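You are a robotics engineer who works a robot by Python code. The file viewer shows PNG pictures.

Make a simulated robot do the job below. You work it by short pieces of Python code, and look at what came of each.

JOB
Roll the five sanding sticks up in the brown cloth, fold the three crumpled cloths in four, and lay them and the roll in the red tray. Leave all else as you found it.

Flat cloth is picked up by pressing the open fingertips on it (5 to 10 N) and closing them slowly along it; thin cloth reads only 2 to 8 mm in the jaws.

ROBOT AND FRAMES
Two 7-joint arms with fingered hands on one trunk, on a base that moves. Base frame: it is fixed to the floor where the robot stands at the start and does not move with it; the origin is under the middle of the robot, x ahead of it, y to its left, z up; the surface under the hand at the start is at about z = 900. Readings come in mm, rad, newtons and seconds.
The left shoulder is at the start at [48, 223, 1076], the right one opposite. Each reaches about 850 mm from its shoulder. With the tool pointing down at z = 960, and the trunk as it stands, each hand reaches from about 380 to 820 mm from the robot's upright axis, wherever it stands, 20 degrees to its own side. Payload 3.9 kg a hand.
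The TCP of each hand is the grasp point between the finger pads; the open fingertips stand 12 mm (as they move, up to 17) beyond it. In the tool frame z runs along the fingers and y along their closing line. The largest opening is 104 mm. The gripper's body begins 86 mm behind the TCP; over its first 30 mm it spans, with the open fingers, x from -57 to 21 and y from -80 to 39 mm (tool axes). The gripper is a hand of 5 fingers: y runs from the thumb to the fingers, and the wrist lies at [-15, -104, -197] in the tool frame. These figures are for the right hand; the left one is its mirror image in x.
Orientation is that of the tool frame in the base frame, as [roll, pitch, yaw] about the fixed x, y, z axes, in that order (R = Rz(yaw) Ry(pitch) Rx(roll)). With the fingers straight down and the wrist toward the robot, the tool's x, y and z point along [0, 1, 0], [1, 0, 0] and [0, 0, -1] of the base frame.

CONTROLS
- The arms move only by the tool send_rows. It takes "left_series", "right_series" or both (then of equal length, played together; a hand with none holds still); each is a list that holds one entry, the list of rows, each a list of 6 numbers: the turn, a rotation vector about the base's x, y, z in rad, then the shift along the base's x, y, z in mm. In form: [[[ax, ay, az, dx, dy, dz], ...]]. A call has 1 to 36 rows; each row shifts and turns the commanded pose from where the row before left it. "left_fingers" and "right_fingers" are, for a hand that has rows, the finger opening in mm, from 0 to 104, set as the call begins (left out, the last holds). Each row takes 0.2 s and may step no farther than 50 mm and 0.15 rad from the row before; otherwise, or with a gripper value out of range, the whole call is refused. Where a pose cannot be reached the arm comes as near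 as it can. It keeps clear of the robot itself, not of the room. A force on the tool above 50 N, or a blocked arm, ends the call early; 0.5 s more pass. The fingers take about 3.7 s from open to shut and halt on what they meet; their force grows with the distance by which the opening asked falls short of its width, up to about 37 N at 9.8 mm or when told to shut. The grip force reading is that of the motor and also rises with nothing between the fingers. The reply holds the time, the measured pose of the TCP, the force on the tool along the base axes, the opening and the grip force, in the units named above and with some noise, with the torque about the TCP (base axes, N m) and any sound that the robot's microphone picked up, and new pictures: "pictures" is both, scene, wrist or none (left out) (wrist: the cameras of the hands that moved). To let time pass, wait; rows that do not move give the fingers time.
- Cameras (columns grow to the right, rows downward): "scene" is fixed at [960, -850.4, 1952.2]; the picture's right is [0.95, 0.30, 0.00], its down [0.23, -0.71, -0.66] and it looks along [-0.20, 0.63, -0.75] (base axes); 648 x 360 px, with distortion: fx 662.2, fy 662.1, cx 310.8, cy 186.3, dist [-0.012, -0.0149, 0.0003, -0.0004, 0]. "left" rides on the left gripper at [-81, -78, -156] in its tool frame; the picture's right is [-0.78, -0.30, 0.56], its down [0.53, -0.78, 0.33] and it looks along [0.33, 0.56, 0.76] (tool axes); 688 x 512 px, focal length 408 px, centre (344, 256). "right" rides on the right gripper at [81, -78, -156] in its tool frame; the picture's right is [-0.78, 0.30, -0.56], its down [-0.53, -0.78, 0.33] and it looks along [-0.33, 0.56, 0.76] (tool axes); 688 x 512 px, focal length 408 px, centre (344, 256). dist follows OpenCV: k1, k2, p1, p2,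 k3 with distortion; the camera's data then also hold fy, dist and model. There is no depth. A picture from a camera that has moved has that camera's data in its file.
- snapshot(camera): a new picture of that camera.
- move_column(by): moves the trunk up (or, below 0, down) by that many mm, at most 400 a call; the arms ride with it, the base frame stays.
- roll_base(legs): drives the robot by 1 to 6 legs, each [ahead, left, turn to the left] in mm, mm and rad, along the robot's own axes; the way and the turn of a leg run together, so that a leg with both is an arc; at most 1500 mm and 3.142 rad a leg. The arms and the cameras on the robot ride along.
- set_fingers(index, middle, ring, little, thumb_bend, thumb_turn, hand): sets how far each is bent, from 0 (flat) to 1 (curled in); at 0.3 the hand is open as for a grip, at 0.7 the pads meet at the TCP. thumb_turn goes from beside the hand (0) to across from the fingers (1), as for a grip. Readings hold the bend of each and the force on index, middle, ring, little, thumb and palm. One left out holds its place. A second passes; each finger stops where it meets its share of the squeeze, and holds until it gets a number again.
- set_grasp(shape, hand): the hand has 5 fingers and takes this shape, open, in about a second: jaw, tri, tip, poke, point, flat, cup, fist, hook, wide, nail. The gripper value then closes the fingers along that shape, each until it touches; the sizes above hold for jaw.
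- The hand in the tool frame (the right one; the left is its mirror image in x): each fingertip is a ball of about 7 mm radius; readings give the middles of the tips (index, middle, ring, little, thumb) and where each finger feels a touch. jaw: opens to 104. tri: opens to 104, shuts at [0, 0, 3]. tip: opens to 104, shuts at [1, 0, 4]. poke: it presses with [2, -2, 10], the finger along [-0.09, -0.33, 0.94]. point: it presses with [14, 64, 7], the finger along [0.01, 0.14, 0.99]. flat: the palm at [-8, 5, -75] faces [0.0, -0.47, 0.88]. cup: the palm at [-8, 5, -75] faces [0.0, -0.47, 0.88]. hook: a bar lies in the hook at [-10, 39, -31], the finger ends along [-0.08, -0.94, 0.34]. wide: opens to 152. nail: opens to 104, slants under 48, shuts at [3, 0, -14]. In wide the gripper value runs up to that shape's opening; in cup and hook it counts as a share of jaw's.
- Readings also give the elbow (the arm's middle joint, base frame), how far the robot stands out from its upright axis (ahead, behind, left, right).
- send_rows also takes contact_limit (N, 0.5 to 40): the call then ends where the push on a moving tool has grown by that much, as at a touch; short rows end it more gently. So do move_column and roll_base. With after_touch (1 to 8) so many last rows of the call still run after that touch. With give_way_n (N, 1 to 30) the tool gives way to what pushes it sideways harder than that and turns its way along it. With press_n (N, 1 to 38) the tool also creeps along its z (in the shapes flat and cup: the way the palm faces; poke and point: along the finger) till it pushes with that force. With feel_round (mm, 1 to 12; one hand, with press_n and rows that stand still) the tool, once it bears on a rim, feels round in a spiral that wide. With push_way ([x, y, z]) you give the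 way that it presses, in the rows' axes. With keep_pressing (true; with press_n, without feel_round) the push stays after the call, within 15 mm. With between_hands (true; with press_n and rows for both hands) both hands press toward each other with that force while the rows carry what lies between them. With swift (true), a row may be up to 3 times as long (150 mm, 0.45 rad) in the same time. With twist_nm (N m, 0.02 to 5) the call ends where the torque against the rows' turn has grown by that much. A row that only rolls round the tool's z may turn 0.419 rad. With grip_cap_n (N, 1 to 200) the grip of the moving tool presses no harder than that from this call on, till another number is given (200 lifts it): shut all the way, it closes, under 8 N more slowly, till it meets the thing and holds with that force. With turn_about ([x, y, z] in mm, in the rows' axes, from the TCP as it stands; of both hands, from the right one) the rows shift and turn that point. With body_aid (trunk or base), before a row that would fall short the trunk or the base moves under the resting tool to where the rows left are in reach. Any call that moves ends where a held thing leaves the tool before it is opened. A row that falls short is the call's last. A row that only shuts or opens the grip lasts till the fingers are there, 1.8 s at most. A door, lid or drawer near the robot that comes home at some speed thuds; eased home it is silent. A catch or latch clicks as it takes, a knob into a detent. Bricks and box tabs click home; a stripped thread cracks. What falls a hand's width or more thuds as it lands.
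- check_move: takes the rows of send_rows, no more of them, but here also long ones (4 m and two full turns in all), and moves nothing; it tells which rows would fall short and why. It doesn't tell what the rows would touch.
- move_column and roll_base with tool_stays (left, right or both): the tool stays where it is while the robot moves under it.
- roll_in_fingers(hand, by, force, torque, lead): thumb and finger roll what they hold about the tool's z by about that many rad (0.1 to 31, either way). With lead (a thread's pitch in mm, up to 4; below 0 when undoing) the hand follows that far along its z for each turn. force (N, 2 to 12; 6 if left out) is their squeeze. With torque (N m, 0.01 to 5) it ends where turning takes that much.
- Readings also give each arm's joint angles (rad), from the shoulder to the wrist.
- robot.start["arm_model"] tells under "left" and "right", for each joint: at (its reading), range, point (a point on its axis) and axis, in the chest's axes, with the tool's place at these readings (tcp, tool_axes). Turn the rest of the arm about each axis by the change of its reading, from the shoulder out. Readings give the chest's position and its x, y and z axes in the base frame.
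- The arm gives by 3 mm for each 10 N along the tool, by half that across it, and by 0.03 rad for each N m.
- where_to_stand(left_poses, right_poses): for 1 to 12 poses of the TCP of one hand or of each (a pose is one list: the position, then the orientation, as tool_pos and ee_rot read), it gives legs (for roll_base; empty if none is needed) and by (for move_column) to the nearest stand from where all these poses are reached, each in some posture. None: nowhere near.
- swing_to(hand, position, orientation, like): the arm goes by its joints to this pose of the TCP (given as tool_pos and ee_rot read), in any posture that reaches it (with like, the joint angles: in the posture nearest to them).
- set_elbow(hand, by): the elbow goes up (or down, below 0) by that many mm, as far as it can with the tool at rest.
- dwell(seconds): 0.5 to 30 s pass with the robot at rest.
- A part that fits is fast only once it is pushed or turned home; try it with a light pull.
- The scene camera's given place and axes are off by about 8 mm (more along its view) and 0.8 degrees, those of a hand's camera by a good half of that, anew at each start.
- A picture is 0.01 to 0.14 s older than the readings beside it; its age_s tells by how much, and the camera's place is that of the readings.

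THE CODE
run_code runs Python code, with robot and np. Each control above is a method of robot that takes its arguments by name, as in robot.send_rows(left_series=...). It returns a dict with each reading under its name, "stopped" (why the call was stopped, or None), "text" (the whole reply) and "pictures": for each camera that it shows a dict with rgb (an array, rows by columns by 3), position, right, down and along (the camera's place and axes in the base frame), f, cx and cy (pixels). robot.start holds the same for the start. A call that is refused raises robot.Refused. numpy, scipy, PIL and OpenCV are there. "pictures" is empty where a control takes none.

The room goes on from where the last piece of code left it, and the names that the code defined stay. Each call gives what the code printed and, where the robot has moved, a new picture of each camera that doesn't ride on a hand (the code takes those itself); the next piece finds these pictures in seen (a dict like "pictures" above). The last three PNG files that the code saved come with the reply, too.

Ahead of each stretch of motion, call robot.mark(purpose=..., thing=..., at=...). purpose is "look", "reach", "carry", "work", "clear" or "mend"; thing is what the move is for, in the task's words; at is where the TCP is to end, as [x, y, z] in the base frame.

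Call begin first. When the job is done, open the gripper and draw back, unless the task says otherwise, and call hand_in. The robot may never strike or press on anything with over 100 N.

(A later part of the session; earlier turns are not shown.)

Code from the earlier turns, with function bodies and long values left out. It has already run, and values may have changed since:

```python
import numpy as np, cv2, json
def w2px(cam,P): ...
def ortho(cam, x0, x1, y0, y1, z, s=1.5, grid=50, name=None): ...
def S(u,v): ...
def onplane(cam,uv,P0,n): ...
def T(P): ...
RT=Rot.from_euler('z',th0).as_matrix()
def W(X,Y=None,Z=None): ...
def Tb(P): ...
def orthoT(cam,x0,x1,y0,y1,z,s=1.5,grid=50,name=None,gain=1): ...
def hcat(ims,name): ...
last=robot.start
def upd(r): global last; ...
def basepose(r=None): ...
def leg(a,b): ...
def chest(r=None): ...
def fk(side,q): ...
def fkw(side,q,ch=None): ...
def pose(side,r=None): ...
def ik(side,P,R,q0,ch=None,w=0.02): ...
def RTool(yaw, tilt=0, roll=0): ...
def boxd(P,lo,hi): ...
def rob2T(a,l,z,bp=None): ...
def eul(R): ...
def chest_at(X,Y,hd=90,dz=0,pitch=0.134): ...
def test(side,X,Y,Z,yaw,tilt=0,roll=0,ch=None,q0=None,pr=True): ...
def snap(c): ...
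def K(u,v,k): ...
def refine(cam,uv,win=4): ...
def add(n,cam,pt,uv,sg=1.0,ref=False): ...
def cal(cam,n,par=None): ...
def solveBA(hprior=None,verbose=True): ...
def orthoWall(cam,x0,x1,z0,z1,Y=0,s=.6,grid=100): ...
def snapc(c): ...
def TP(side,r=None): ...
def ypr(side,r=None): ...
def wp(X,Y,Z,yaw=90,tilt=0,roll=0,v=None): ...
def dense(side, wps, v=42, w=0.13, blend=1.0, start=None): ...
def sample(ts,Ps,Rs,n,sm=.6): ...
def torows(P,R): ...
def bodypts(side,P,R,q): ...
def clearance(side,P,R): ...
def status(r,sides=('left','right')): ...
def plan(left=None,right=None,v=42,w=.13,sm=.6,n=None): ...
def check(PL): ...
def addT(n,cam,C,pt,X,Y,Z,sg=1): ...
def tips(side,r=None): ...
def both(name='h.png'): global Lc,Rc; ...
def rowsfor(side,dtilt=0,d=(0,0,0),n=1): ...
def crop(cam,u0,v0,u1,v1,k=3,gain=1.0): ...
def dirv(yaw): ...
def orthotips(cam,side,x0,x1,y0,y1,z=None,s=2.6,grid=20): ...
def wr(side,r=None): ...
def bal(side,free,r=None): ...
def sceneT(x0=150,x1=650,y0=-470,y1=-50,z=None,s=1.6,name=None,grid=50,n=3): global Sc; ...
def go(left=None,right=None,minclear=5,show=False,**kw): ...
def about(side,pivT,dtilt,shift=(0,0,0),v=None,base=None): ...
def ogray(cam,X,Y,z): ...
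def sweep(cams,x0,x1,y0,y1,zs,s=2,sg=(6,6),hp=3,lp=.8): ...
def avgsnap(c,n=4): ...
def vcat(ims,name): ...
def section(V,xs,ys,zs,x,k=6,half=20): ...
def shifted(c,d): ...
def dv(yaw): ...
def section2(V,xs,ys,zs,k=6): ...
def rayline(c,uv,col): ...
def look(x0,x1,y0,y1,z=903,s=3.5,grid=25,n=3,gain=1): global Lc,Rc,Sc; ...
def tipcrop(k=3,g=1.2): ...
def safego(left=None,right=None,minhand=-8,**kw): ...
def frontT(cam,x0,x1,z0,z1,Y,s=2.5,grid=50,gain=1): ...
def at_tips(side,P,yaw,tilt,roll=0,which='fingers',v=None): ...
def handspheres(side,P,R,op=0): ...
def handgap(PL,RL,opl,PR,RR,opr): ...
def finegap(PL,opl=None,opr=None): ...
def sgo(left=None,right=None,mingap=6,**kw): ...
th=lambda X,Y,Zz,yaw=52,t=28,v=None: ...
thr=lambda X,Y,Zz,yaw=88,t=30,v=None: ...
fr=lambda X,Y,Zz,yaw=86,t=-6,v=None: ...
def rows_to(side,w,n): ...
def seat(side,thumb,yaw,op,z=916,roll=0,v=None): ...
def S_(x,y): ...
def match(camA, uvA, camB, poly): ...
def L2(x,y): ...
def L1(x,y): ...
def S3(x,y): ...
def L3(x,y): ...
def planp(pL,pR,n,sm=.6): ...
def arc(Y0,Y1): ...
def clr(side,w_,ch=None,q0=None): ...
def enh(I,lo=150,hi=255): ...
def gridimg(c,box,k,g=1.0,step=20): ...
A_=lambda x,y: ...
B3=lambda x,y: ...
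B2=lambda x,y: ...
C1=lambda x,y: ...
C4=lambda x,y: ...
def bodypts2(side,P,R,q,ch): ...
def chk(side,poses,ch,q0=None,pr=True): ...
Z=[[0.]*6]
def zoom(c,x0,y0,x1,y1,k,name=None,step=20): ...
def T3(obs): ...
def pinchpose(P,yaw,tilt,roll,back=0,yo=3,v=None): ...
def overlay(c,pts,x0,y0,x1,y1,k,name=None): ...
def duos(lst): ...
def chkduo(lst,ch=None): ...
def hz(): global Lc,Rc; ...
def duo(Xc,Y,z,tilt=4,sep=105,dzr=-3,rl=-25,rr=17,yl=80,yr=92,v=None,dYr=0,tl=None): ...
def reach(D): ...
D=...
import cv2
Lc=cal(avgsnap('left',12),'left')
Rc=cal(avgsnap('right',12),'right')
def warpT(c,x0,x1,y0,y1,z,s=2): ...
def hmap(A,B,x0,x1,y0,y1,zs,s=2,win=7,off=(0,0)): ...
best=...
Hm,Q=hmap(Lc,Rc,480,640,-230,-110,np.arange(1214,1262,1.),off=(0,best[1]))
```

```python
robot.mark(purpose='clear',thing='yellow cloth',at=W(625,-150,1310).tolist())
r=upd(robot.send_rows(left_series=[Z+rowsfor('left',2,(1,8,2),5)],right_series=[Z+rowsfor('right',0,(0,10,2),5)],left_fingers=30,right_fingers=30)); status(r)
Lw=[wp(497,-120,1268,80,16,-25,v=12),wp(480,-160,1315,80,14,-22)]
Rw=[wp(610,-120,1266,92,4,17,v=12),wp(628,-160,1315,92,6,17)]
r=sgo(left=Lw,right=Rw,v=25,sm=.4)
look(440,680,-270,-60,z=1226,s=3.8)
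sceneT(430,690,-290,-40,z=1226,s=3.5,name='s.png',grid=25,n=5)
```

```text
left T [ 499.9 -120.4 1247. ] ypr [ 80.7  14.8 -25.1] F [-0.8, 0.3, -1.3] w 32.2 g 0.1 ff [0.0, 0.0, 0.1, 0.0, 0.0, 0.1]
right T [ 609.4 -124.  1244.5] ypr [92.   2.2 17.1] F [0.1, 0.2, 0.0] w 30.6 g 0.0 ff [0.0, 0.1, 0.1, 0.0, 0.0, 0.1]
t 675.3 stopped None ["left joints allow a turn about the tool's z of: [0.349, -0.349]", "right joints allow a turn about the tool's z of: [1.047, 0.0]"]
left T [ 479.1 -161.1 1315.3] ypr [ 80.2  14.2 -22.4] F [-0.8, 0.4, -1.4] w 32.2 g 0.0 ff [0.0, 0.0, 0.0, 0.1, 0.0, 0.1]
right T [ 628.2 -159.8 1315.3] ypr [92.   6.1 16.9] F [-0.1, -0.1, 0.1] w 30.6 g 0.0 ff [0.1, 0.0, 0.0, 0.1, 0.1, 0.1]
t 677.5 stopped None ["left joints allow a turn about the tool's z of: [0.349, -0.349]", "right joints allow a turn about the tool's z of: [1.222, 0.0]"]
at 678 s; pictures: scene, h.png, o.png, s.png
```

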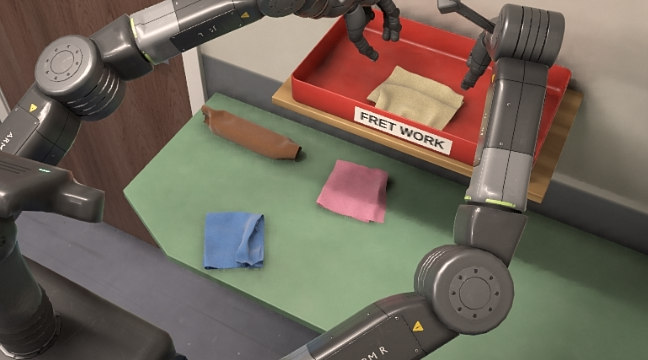

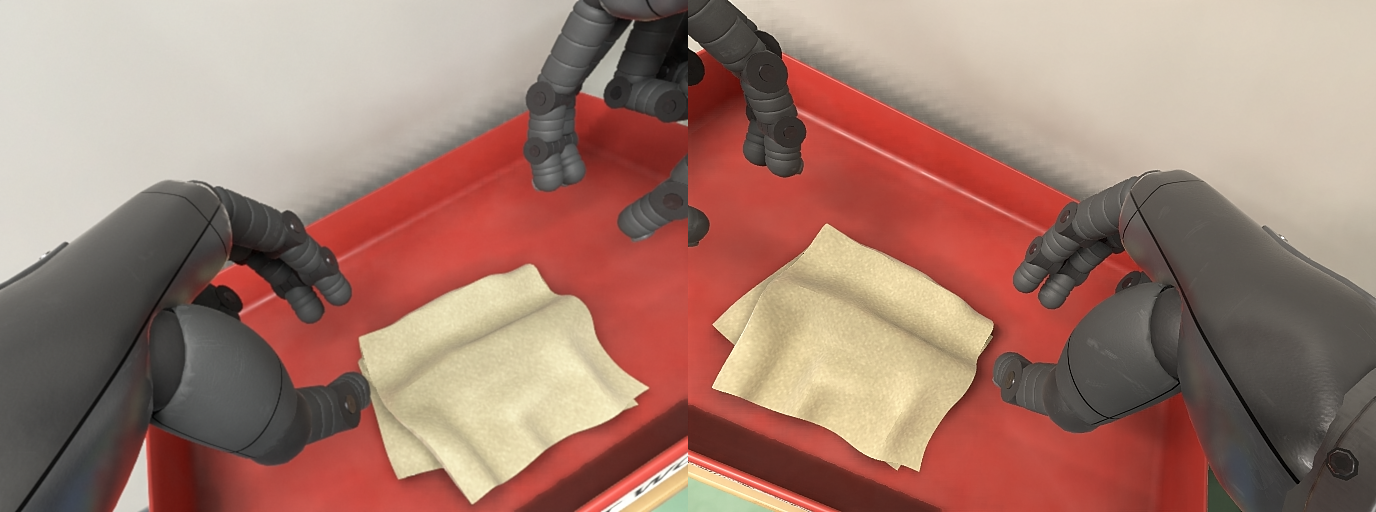

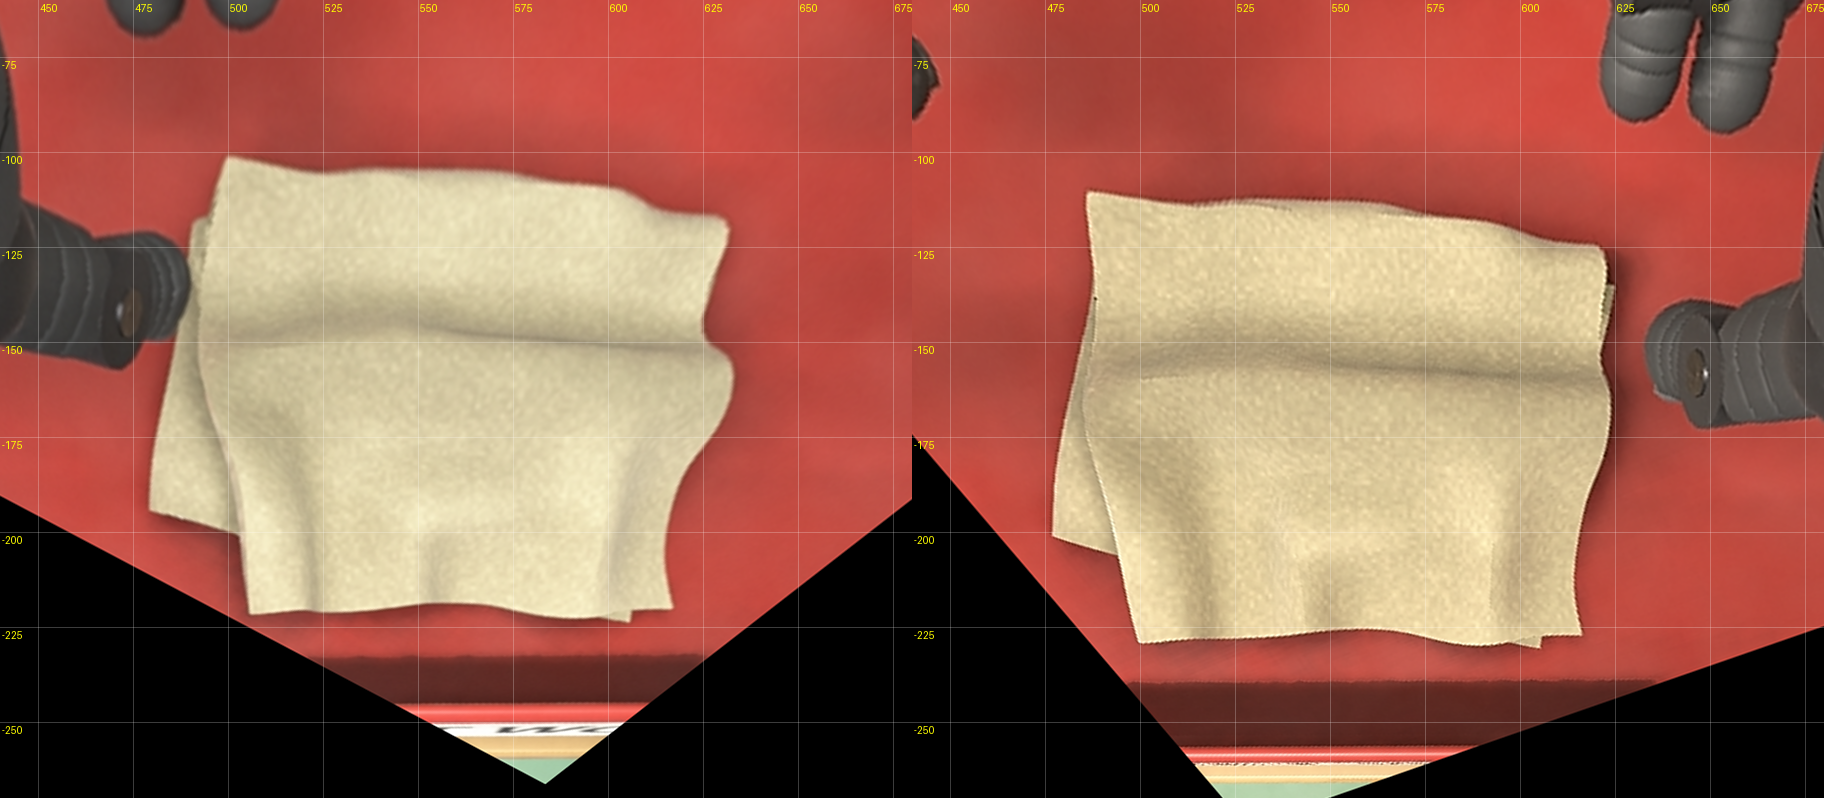

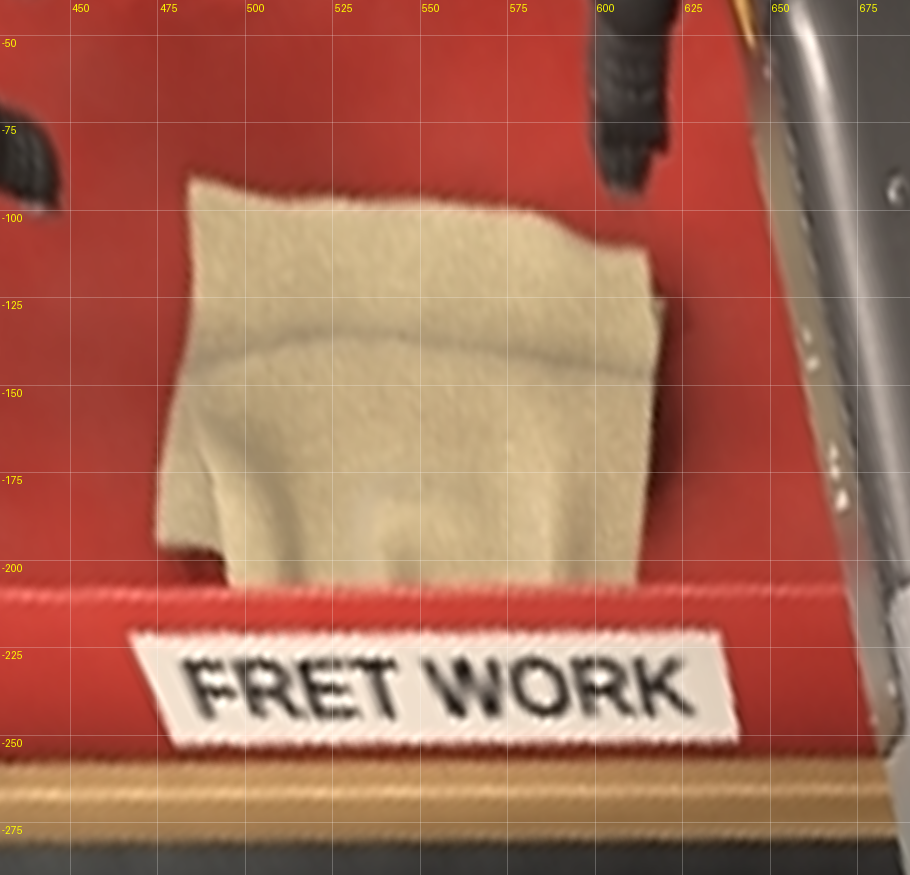

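```python
Lc=cal(avgsnap('left',14),'left'); Rc=cal(avgsnap('right',14),'right')
best=None
for oy in np.arange(-10,-2,1.):
    Hm,Q=hmap(Lc,Rc,510,610,-215,-120,np.arange(1216,1256,1.5),off=(0,oy)); 
    if best is None or Q.mean()>best[0]: best=(Q.mean(),oy)
print(best)
Hm,Q=hmap(Lc,Rc,470,640,-230,-95,np.arange(1214,1262,1.),off=(0,best[1]))
for Y in range(-106,-226,-7): print(Y,[int(Hm[int((-95-Y)*2),int((X-470)*2)]-1220) if Q[int((-95-Y)*2),int((X-470)*2)]>.35 else '..' for X in range(485,626,10)])
print('toe left',T3([(Lc,398,479),(Rc,25,325)]),'third',T3([(Lc,637,404),(Rc,210,470)]))
hcat([zoom(Lc,340,240,670,512,3),zoom(Rc,10,210,340,482,3)],'a.png')
sceneT(170,570,-470,-30,z=905,s=2.6,name='s.png',grid=25,n=8)
```

```text
(np.float32(0.55130774), np.float64(-6.0))
-106 ['..', '..', 26, 21, 17, 19, 19, 21, 20, '..', '..', '..', '..', '..', '..']
-113 ['..', 30, 29, 26, 21, 20, 22, 22, 23, 25, 25, 24, 21, 15, '..']
-120 ['..', 31, 29, 27, 25, 26, 22, 24, 23, 26, 26, 25, 21, 19, 22]
-127 ['..', 26, 28, 27, 26, 26, 26, 26, 27, 26, 26, 25, 21, 22, 22]
-134 ['..', 20, 20, '..', '..', 21, 21, 24, 22, 22, 24, 25, 23, 22, 22]
-141 [14, 15, 16, 16, 16, 17, 18, 18, 18, 17, 17, 18, 15, 14, 13]
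-148 [14, 16, 16, 16, 16, 17, 18, 18, 17, 16, 15, 14, 14, 13, 13]
-155 [13, '..', 18, 20, 22, 25, 25, 24, 19, 22, 22, '..', 14, 14, '..']
-162 [13, '..', 24, 25, 29, 30, 31, 31, 31, 29, 23, 23, 24, '..', 22]
-169 [13, 23, 24, 24, 27, 30, 31, 31, 31, 30, 29, 27, 25, 23, 22]
-176 [13, 24, 23, 19, 18, '..', '..', 28, 29, 29, 28, 27, 24, 20, 21]
-183 [14, 25, 25, 17, 15, 16, 19, 21, 20, 18, 20, 23, '..', 13, 16]
-190 [14, 25, 27, 17, 13, 14, 20, 20, 19, 17, '..', 21, '..', 9, 10]
-197 [14, 23, 27, 23, 12, 12, 21, 21, 19, 15, 15, 19, '..', 8, 8]
-204 [14, 16, 25, 24, 12, 12, 20, 20, 32, 12, '..', 18, 9, 7, 7]
-211 [13, 21, 23, 23, 12, 12, 19, 12, 9, 10, '..', 16, 9, 8, 7]
-218 [17, 22, 21, 23, 12, 12, 18, 14, 11, 10, 13, 15, 9, 8, 8]
-225 [20, 27, 21, 23, 18, 18, 26, 16, 13, 11, 15, 14, 7, 8, -6]
toe left (array([ 480.2, -199.9, 1233.2]), array([3., 3.])) third (array([ 605.2, -227.2, 1227. ]), array([3.4, 3.4]))
at 678 s; pictures: a.png, s.png
```

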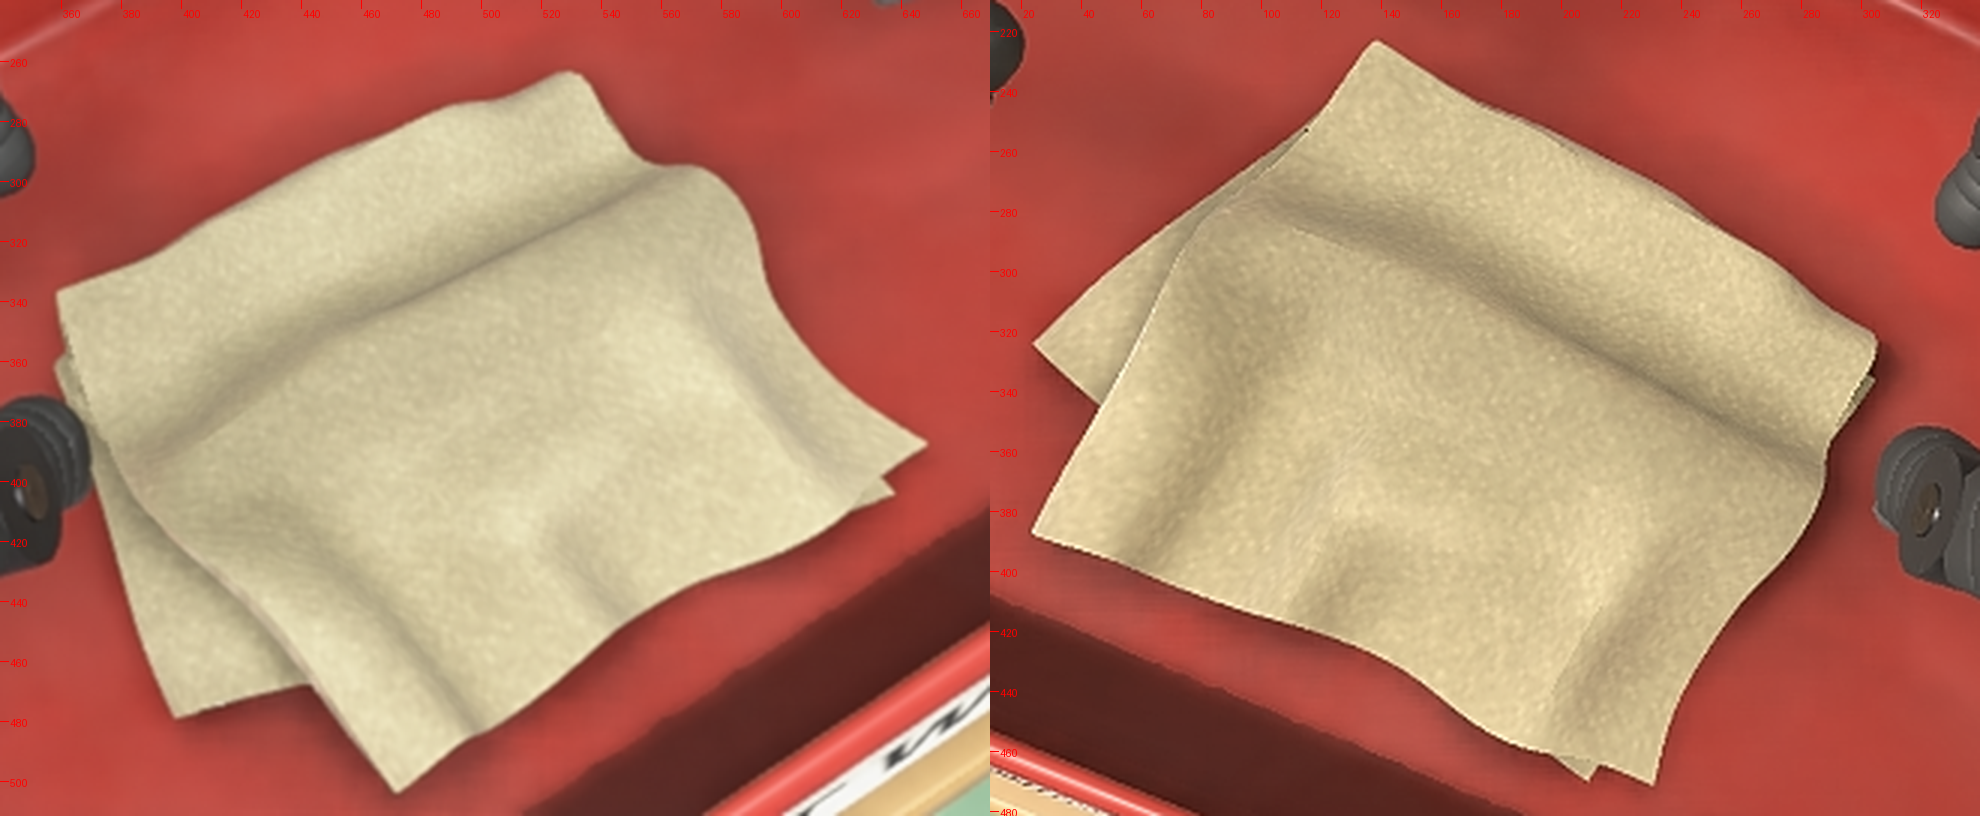

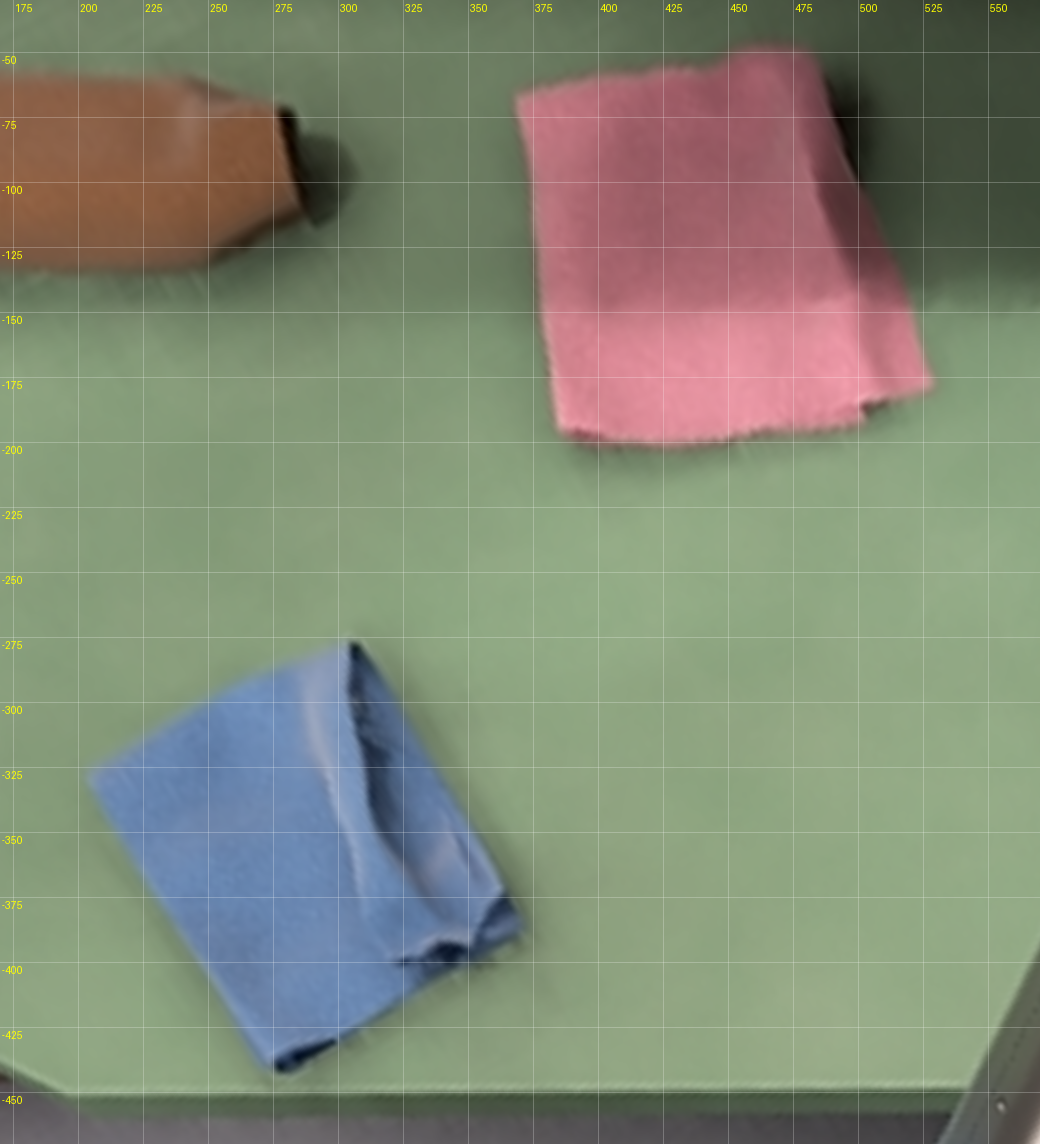

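```python
print(dv(117))
Lw=[wp(440,-300,1325,84,10,-18),wp(360,-385,1250,92,5,-16),wp(250,-385,1080,108,0,-16),wp(212,-345,985,114,0,-16)]
Rw=[wp(610,-305,1325,92,5,17),wp(540,-385,1250,98,3,17),wp(400,-365,1075,112,0,17),wp(335,-300,985,118,0,17)]
go(left=Lw,right=Rw,dry=True); print(finegap(plan(Lw,Rw),32,32))
a=wp(214,-318,916,114,0,-16); b=wp(298,-276,916,119,0,16)
print(handgap(a[0],a[1],32,b[0],b[1],32))
print(reach(dict(left=Lw+[a],right=Rw+[b])))
```

```text
[-0.4539905   0.89100652  0.        ]
left rows 18 near {} ikerr 0.0 q [ 1.81  0.73 -2.    2.2  -2.33  1.28 -0.97]
right rows 18 near {} ikerr 0.0 q [ 1.31  0.55 -1.35  1.74 -2.02  1.01 -2.32]
hands apart (9, 'cam', 'cam', 16)
every row is in reach
left fingertips at the last pose, as now bent (base frame): [[521.0, -105.0, 983.0], [505.0, -109.0, 979.0], [480.0, -145.0, 1032.0], [468.0, -149.0, 1035.0], [523.0, -151.0, 982.0]]
right fingertips at the last pose, as now bent (base frame): [[630.0, -90.0, 983.0], [645.0, -85.0, 978.0], [685.0, -103.0, 1030.0], [697.0, -100.0, 1034.0], [651.0, -131.0, 982.0]]
(28.6, (np.int64(14), np.int64(14)), 18)
(-10.7, (np.int64(14), np.int64(14)))
every row is in reach
at 678 s; pictures: scene
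```

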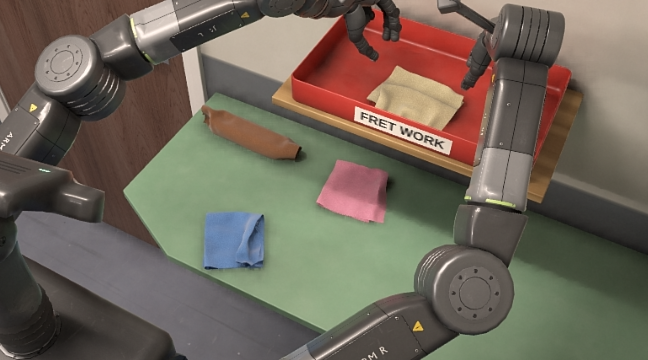

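```python
Lw=[wp(440,-300,1325,84,10,-18),wp(360,-385,1250,90,5,-16),wp(250,-385,1080,102,0,-16),wp(214,-340,975,106,0,-16)]
Rw=[wp(610,-305,1325,92,5,17),wp(540,-385,1250,98,3,17),wp(400,-365,1075,116,0,17),wp(330,-298,975,126,0,17)]
print(finegap(plan(Lw,Rw),32,32))
robot.mark(purpose='reach',thing='blue cloth',at=W(300,-280,916).tolist())
r=sgo(left=Lw,right=Rw)
look(180,400,-460,-250,z=906,s=4,n=8)
```

```text
(43.2, (np.int64(14), np.int64(14)), 18)
left T [ 214.6 -339.1  975.3] ypr [106.2  -0.2 -15.8] F [-0.8, 0.5, -0.2] w 32.2 g 0.0 ff [0.0, 0.1, 0.0, 0.1, 0.0, 0.1]
right T [ 329.2 -297.9  975.3] ypr [ 1.26e+02 -1.00e-01  1.71e+01] F [0.0, 0.1, 0.2] w 30.4 g 0.0 ff [0.0, 0.0, 0.1, 0.0, 0.0, 0.0]
t 682.3 stopped None ["left joints allow a turn about the tool's z of: [1.047, -4.887]", "right joints allow a turn about the tool's z of: [2.618, -0.175]"]
at 682 s; pictures: scene, h.png, o.png
```

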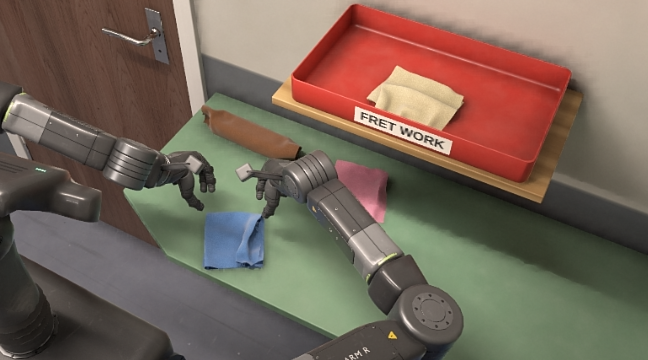

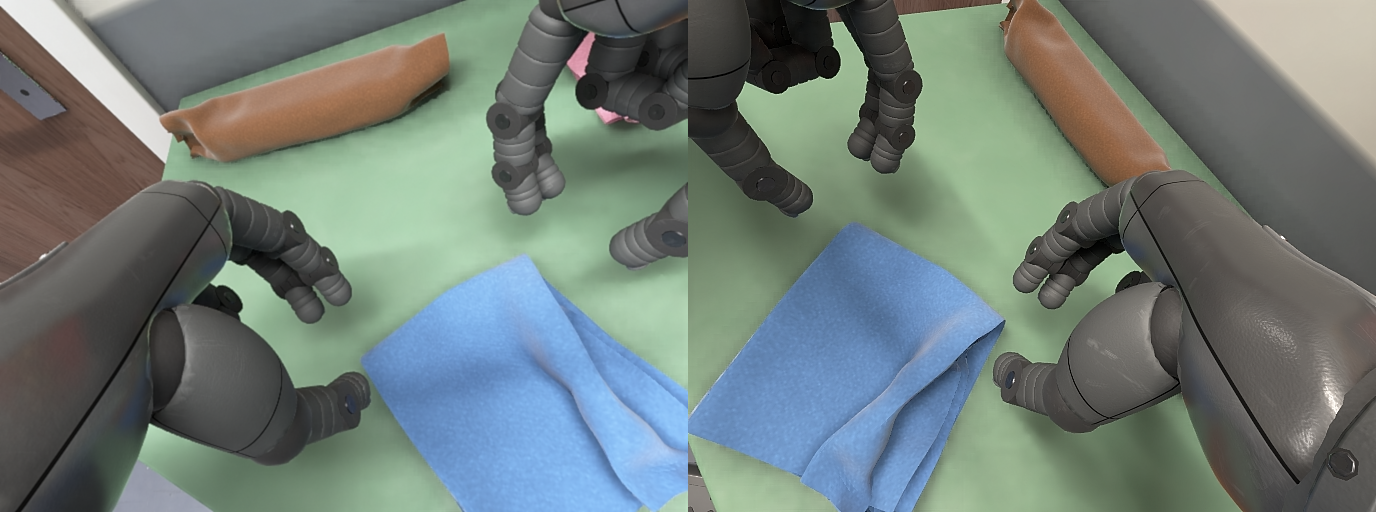

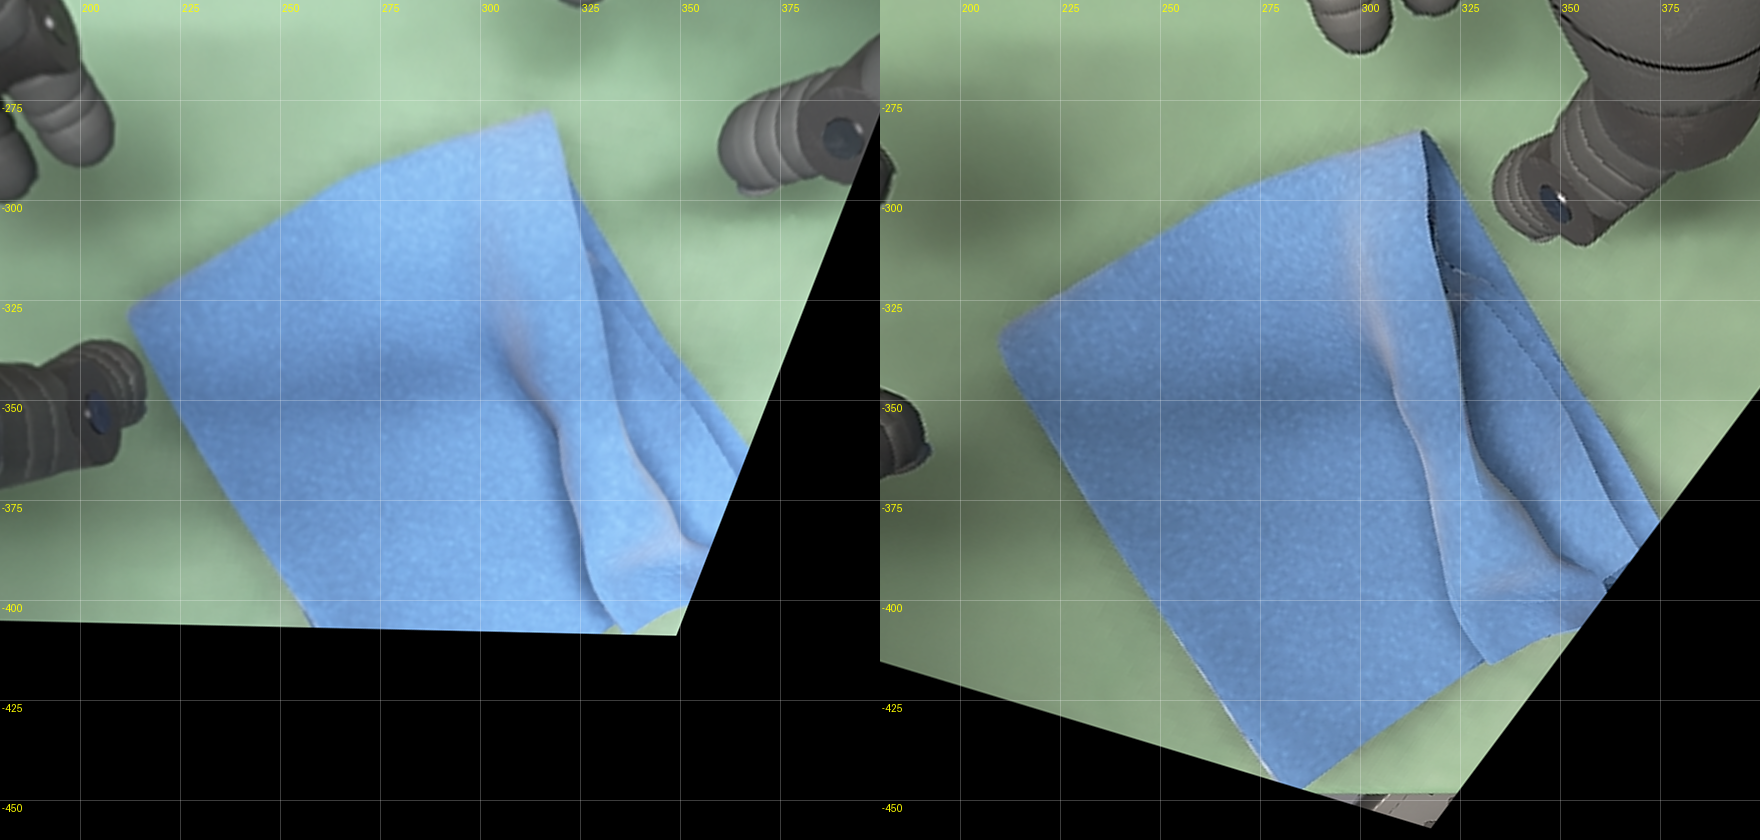

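```python
Lc=cal(avgsnap('left',14),'left'); Rc=cal(avgsnap('right',14),'right')
c=dict(Rc); c['rgb']=(255*(Rc['rgb']/255.)**.7).astype(np.uint8)
zoom(c,90,290,330,512,5,'a.png'); zoom(Lc,490,240,688,512,4,'b.png')
Sc=snapc('scene'); Sc['rgb']=np.mean([snapc('scene')['rgb'] for _ in range(12)],0).astype(np.uint8)
c=dict(Sc); c['rgb']=(255*(Sc['rgb']/255.)**.7).astype(np.uint8); zoom(c,195,200,280,280,12,'s.png',10)
```

```text
at 682 s; pictures: a.png, b.png, s.png
```

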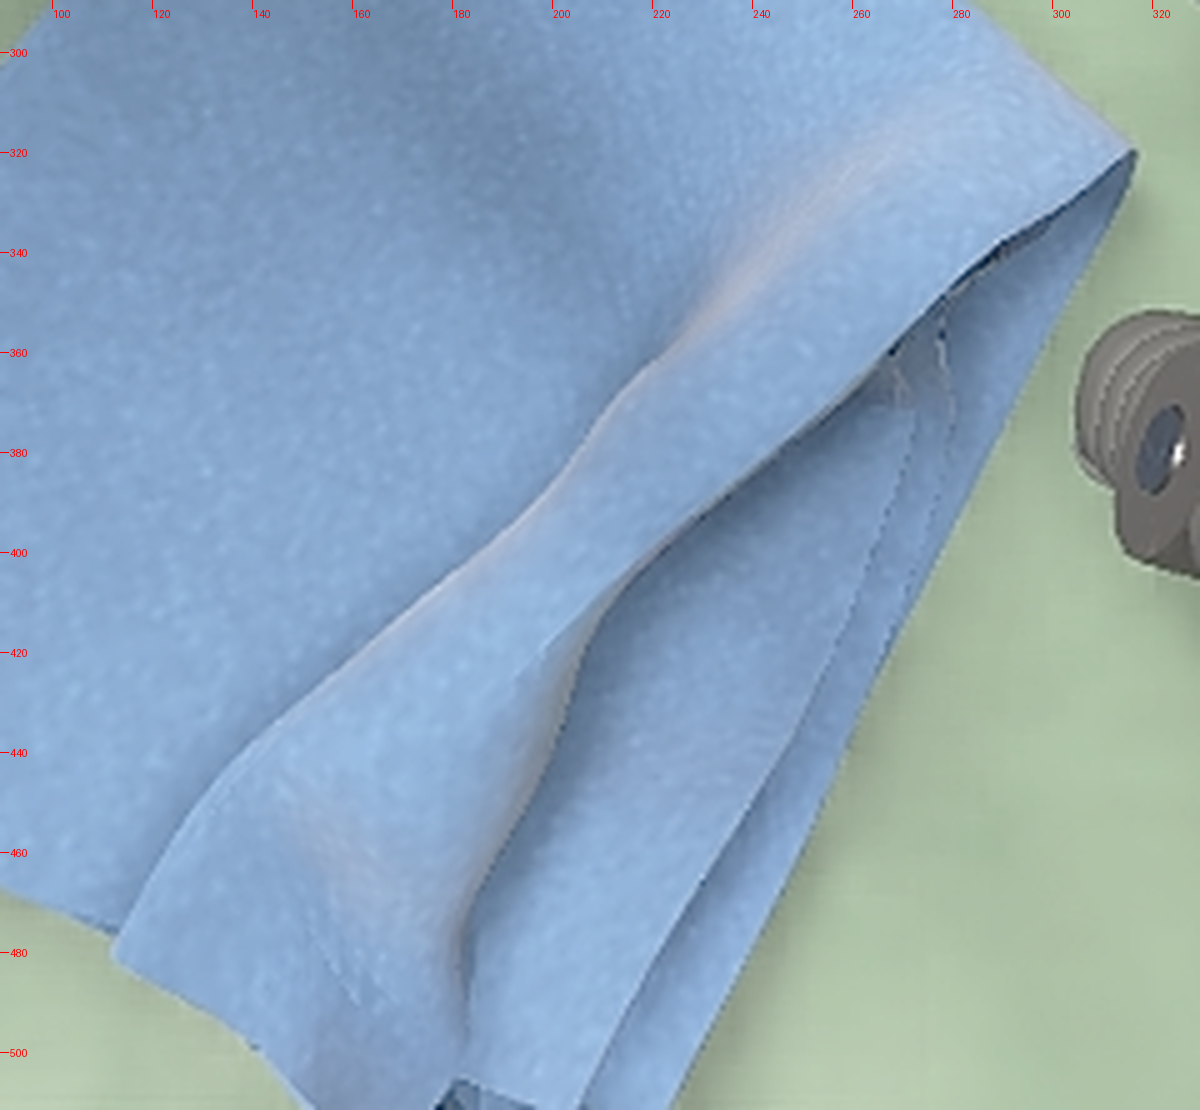

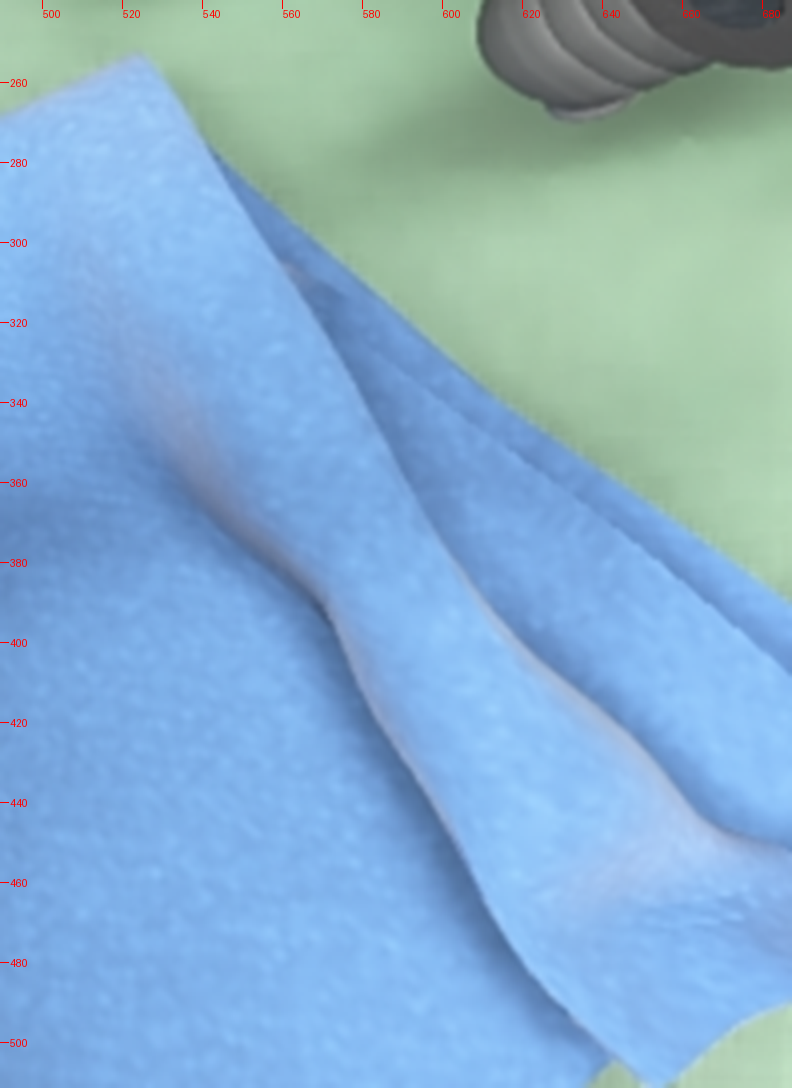

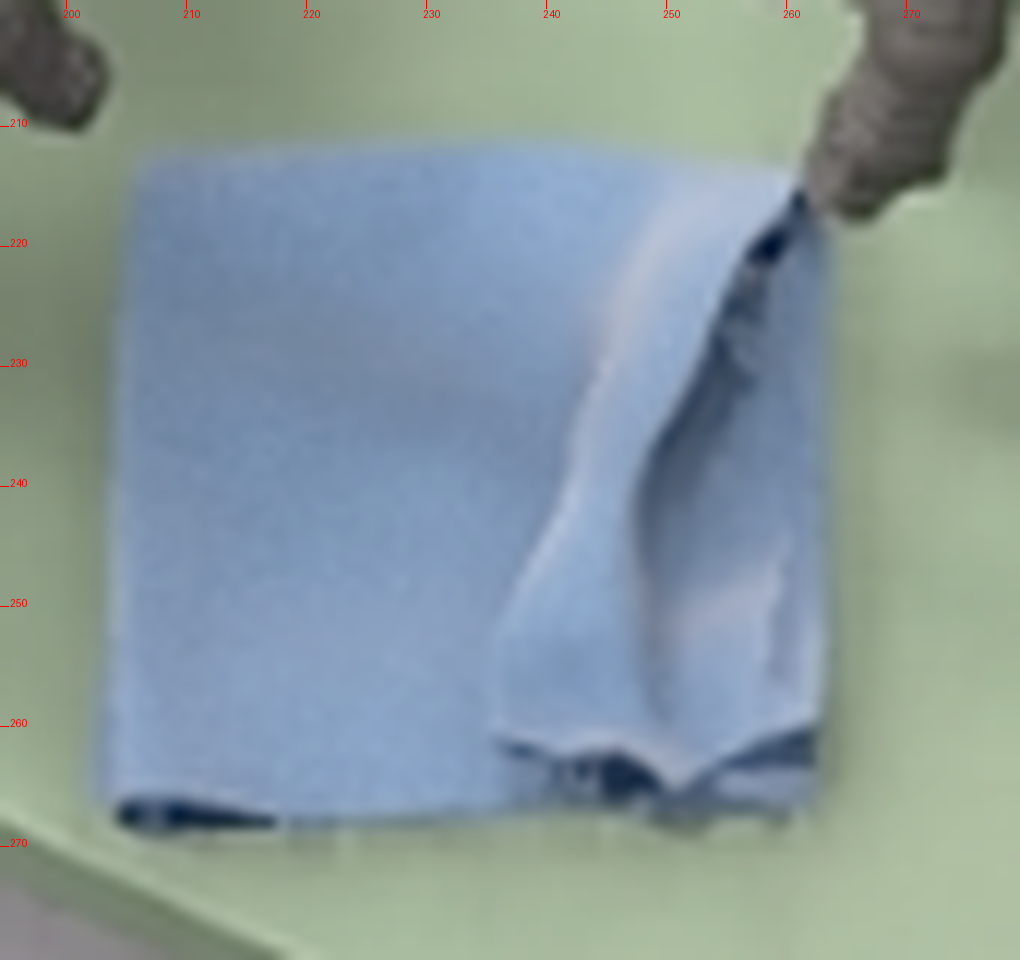

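```python
def thumbseat(side,xy,z,yaw,tilt,roll,op,v=None):
    R=RTool(yaw,tilt,roll); return (W(*xy,z)-R@np.array([0,-(op/2+7.3),3.]),R,v)
for rl,yl,yr in ((20,105,128),(22,104,129),(18,103,130)):
    a=thumbseat('left',(234.5,-344),918,yl,2.5,-rl,30); b=thumbseat('right',(304,-317),918,yr,2.5,rl,35)
    a2=thumbseat('left',(234.5,-344),911,yl,2.5,-rl,4); b2=thumbseat('right',(304,-317),911,yr,2.5,rl,4)
    print(rl,Tb(a[0]).round(),Tb(b[0]).round(),handgap(a[0],a[1],30,b[0],b[1],35),handgap(a2[0],a2[1],0,b2[0],b2[1],0),reach(dict(left=[a],right=[b])))
print(np.array(last['left_fingertips'])[[0,1,4]],np.array(last['right_fingertips'])[[0,1,4]])
```

```text
20 [ 228. -323.  922.] [ 290. -297.  922.] (15.3, (np.int64(14), np.int64(14))) (21.2, (np.int64(14), np.int64(14))) every row is in reach
22 [ 228. -323.  922.] [ 289. -297.  922.] (23.0, (np.int64(4), np.int64(4))) (36.3, (np.int64(14), np.int64(14))) every row is in reach
18 [ 229. -323.  922.] [ 289. -298.  922.] (7.6, (np.int64(14), np.int64(14))) (14.5, (np.int64(14), np.int64(14))) every row is in reach
[[ -9.   22.1   3.4]
 [  8.9  22.1   3.6]
 [  0.3 -23.    3.3]] [[  8.3  22.    3.8]
 [ -9.   22.5   4.5]
 [  0.7 -23.1   3.3]]
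at 682 s; pictures: scene
```

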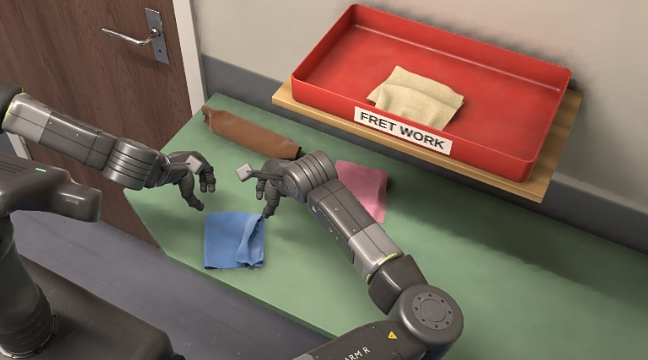

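```python
a=thumbseat('left',(234.5,-344),919,104,2.5,-21,30,v=14); b=thumbseat('right',(304,-317),920,129,3,21,35,v=14)
Lw=[(a[0]+np.array([0,0,22.]),a[1],None),a]; Rw=[(b[0]+np.array([0,0,22.]),b[1],None),b]
print(finegap(plan(Lw,Rw),32,35))
r=sgo(left=Lw,right=Rw,rf=35,v=22,sm=.4,quiet=True,mingap=12)
r=upd(robot.send_rows(left_series=[Z*4],right_series=[Z*4],press_n=6,push_way=[0,0,-1])); status(r)
print(Tb(tips('left'))[[0,1,4]].round(1),Tb(tips('right'))[[0,1,4]].round(1))
both()
```

```text
(22.9, (np.int64(4), np.int64(4)), 4)
left T [ 228.2 -322.5  914.3] ypr [103.6   2.5 -21.1] F [-1.2, 0.3, 5.3] w 32.4 g 0.1 ff [0.1, 3.3, 0.0, 0.0, 0.0, 0.0]
right T [ 289.6 -297.9  915.4] ypr [128.9   3.   20.9] F [0.5, 0.1, 2.9] w 34.8 g 0.1 ff [0.1, 0.0, 0.0, 0.0, 0.0, 0.1]
t 685.0 stopped None ["left joints allow a turn about the tool's z of: [2.094, -5.061]", "right joints allow a turn about the tool's z of: [2.443, -0.175]"]
[[ 232.3 -298.7  915.3]
 [ 215.8 -301.8  909.1]
 [ 234.4 -344.4  910.1]] [[ 266.8 -284.4  915.5]
 [ 279.4 -275.6  910. ]
 [ 303.9 -318.8  912. ]]
at 685 s; pictures: scene, h.png
```

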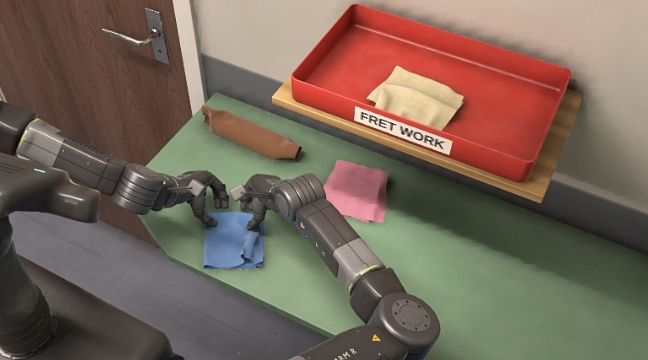

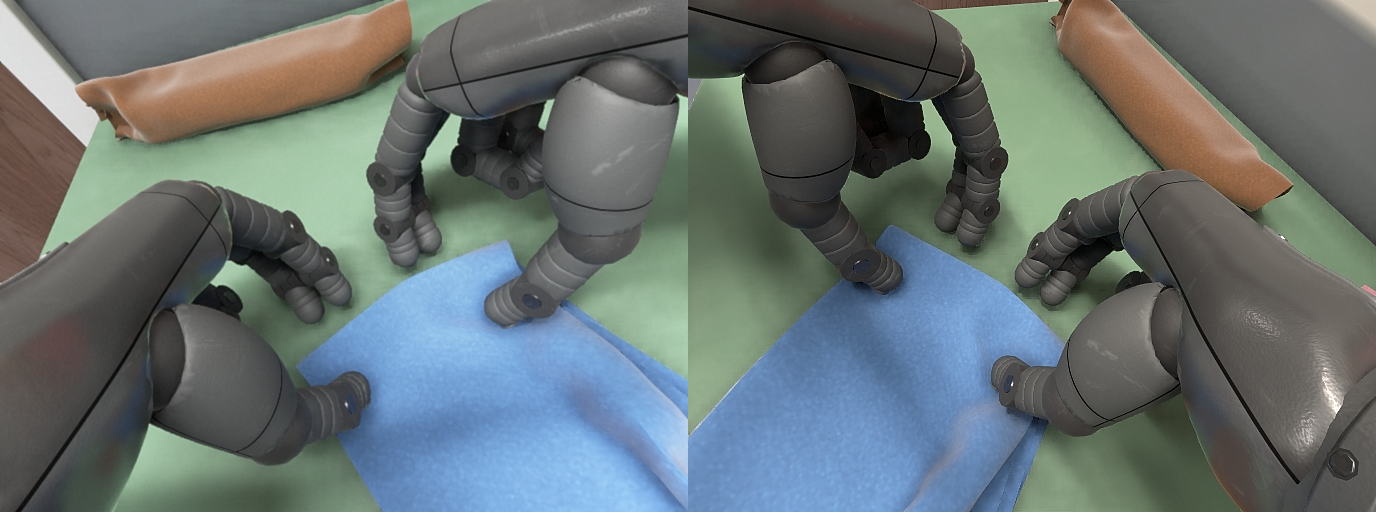

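```python
robot.mark(purpose='work',thing='blue cloth',at=W(298,-309,914).tolist())
r=upd(robot.send_rows(left_series=[rowsfor('left',0,-13*dv(104),7)+Z*3],right_series=[rowsfor('right',0,-14.5*dv(129),7)+Z*3],left_fingers=0,right_fingers=0,grip_cap_n=25,press_n=6,push_way=[0,0,-1])); status(r)
print(Tb(tips('left'))[[0,1,4]].round(1),Tb(tips('right'))[[0,1,4]].round(1))
both(); hcat([zoom(Lc,250,200,600,460,3),zoom(Rc,90,190,440,450,3)],'a.png')
```

```text
left T [ 232.4 -334.6  916.1] ypr [103.5   2.8 -21.2] F [2.4, 1.9, 7.1] w 0.0 g 25.3 ff [0.0, 2.8, 0.0, 0.0, 0.0, 0.0]
right T [ 298.2 -307.9  915.7] ypr [128.8   3.3  21. ] F [-2.0, 1.3, 5.3] w 0.0 g 25.0 ff [0.0, 1.6, 0.1, 0.0, 0.1, 0.1]
t 687.5 stopped None ["left joints allow a turn about the tool's z of: [2.094, -4.887]", "right joints allow a turn about the tool's z of: [2.618, -0.175]"]
[[ 240.9 -331.5  915.4]
 [ 223.5 -331.5  908.7]
 [ 235.7 -342.5  911.6]] [[ 290.3 -312.7  915.3]
 [ 301.4 -301.7  909.1]
 [ 301.9 -317.4  913.1]]
at 688 s; pictures: scene, h.png
```

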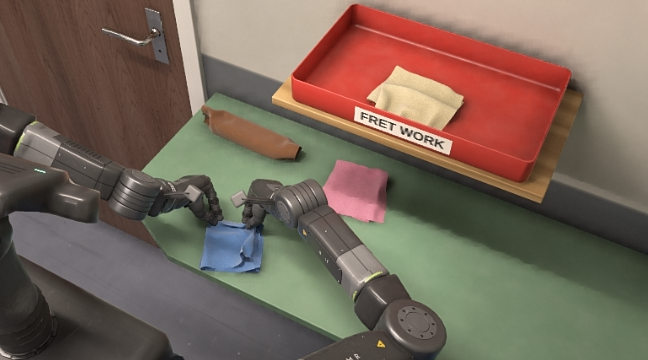

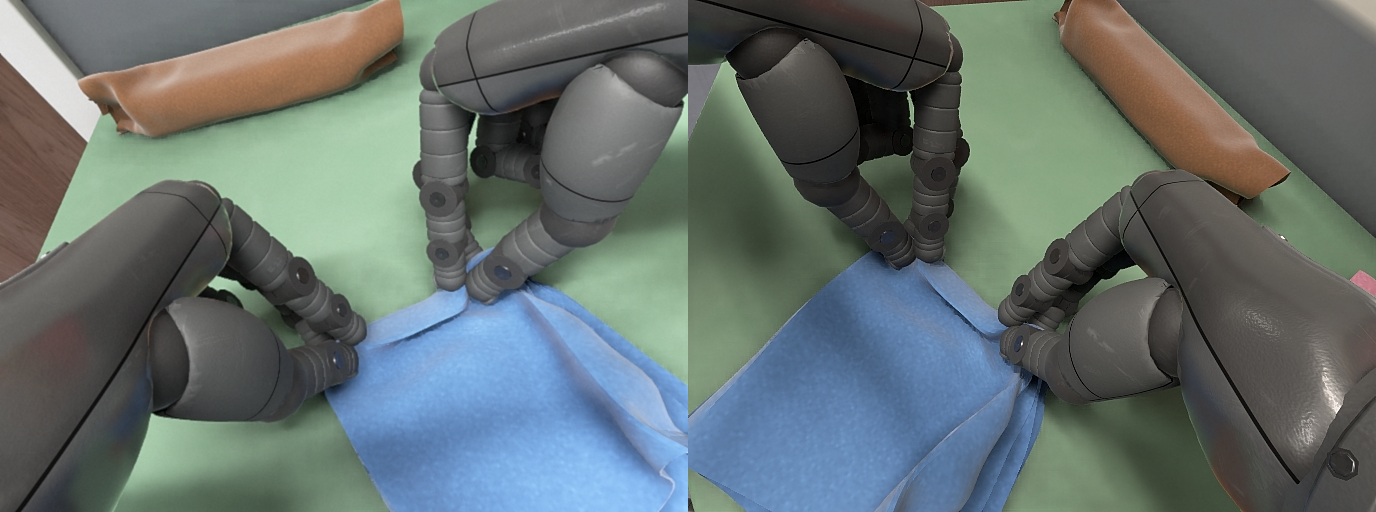

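```python
Lc=cal(avgsnap('left',8),'left'); Rc=cal(avgsnap('right',8),'right')
g=lambda c:dict(c,rgb=(255*(c['rgb']/255.)**.7).astype(np.uint8))
zoom(g(Lc),270,220,590,430,4,'z1.png'); zoom(g(Rc),140,200,400,410,5,'z2.png')
```

```text
at 688 s; pictures: z1.png, z2.png
```

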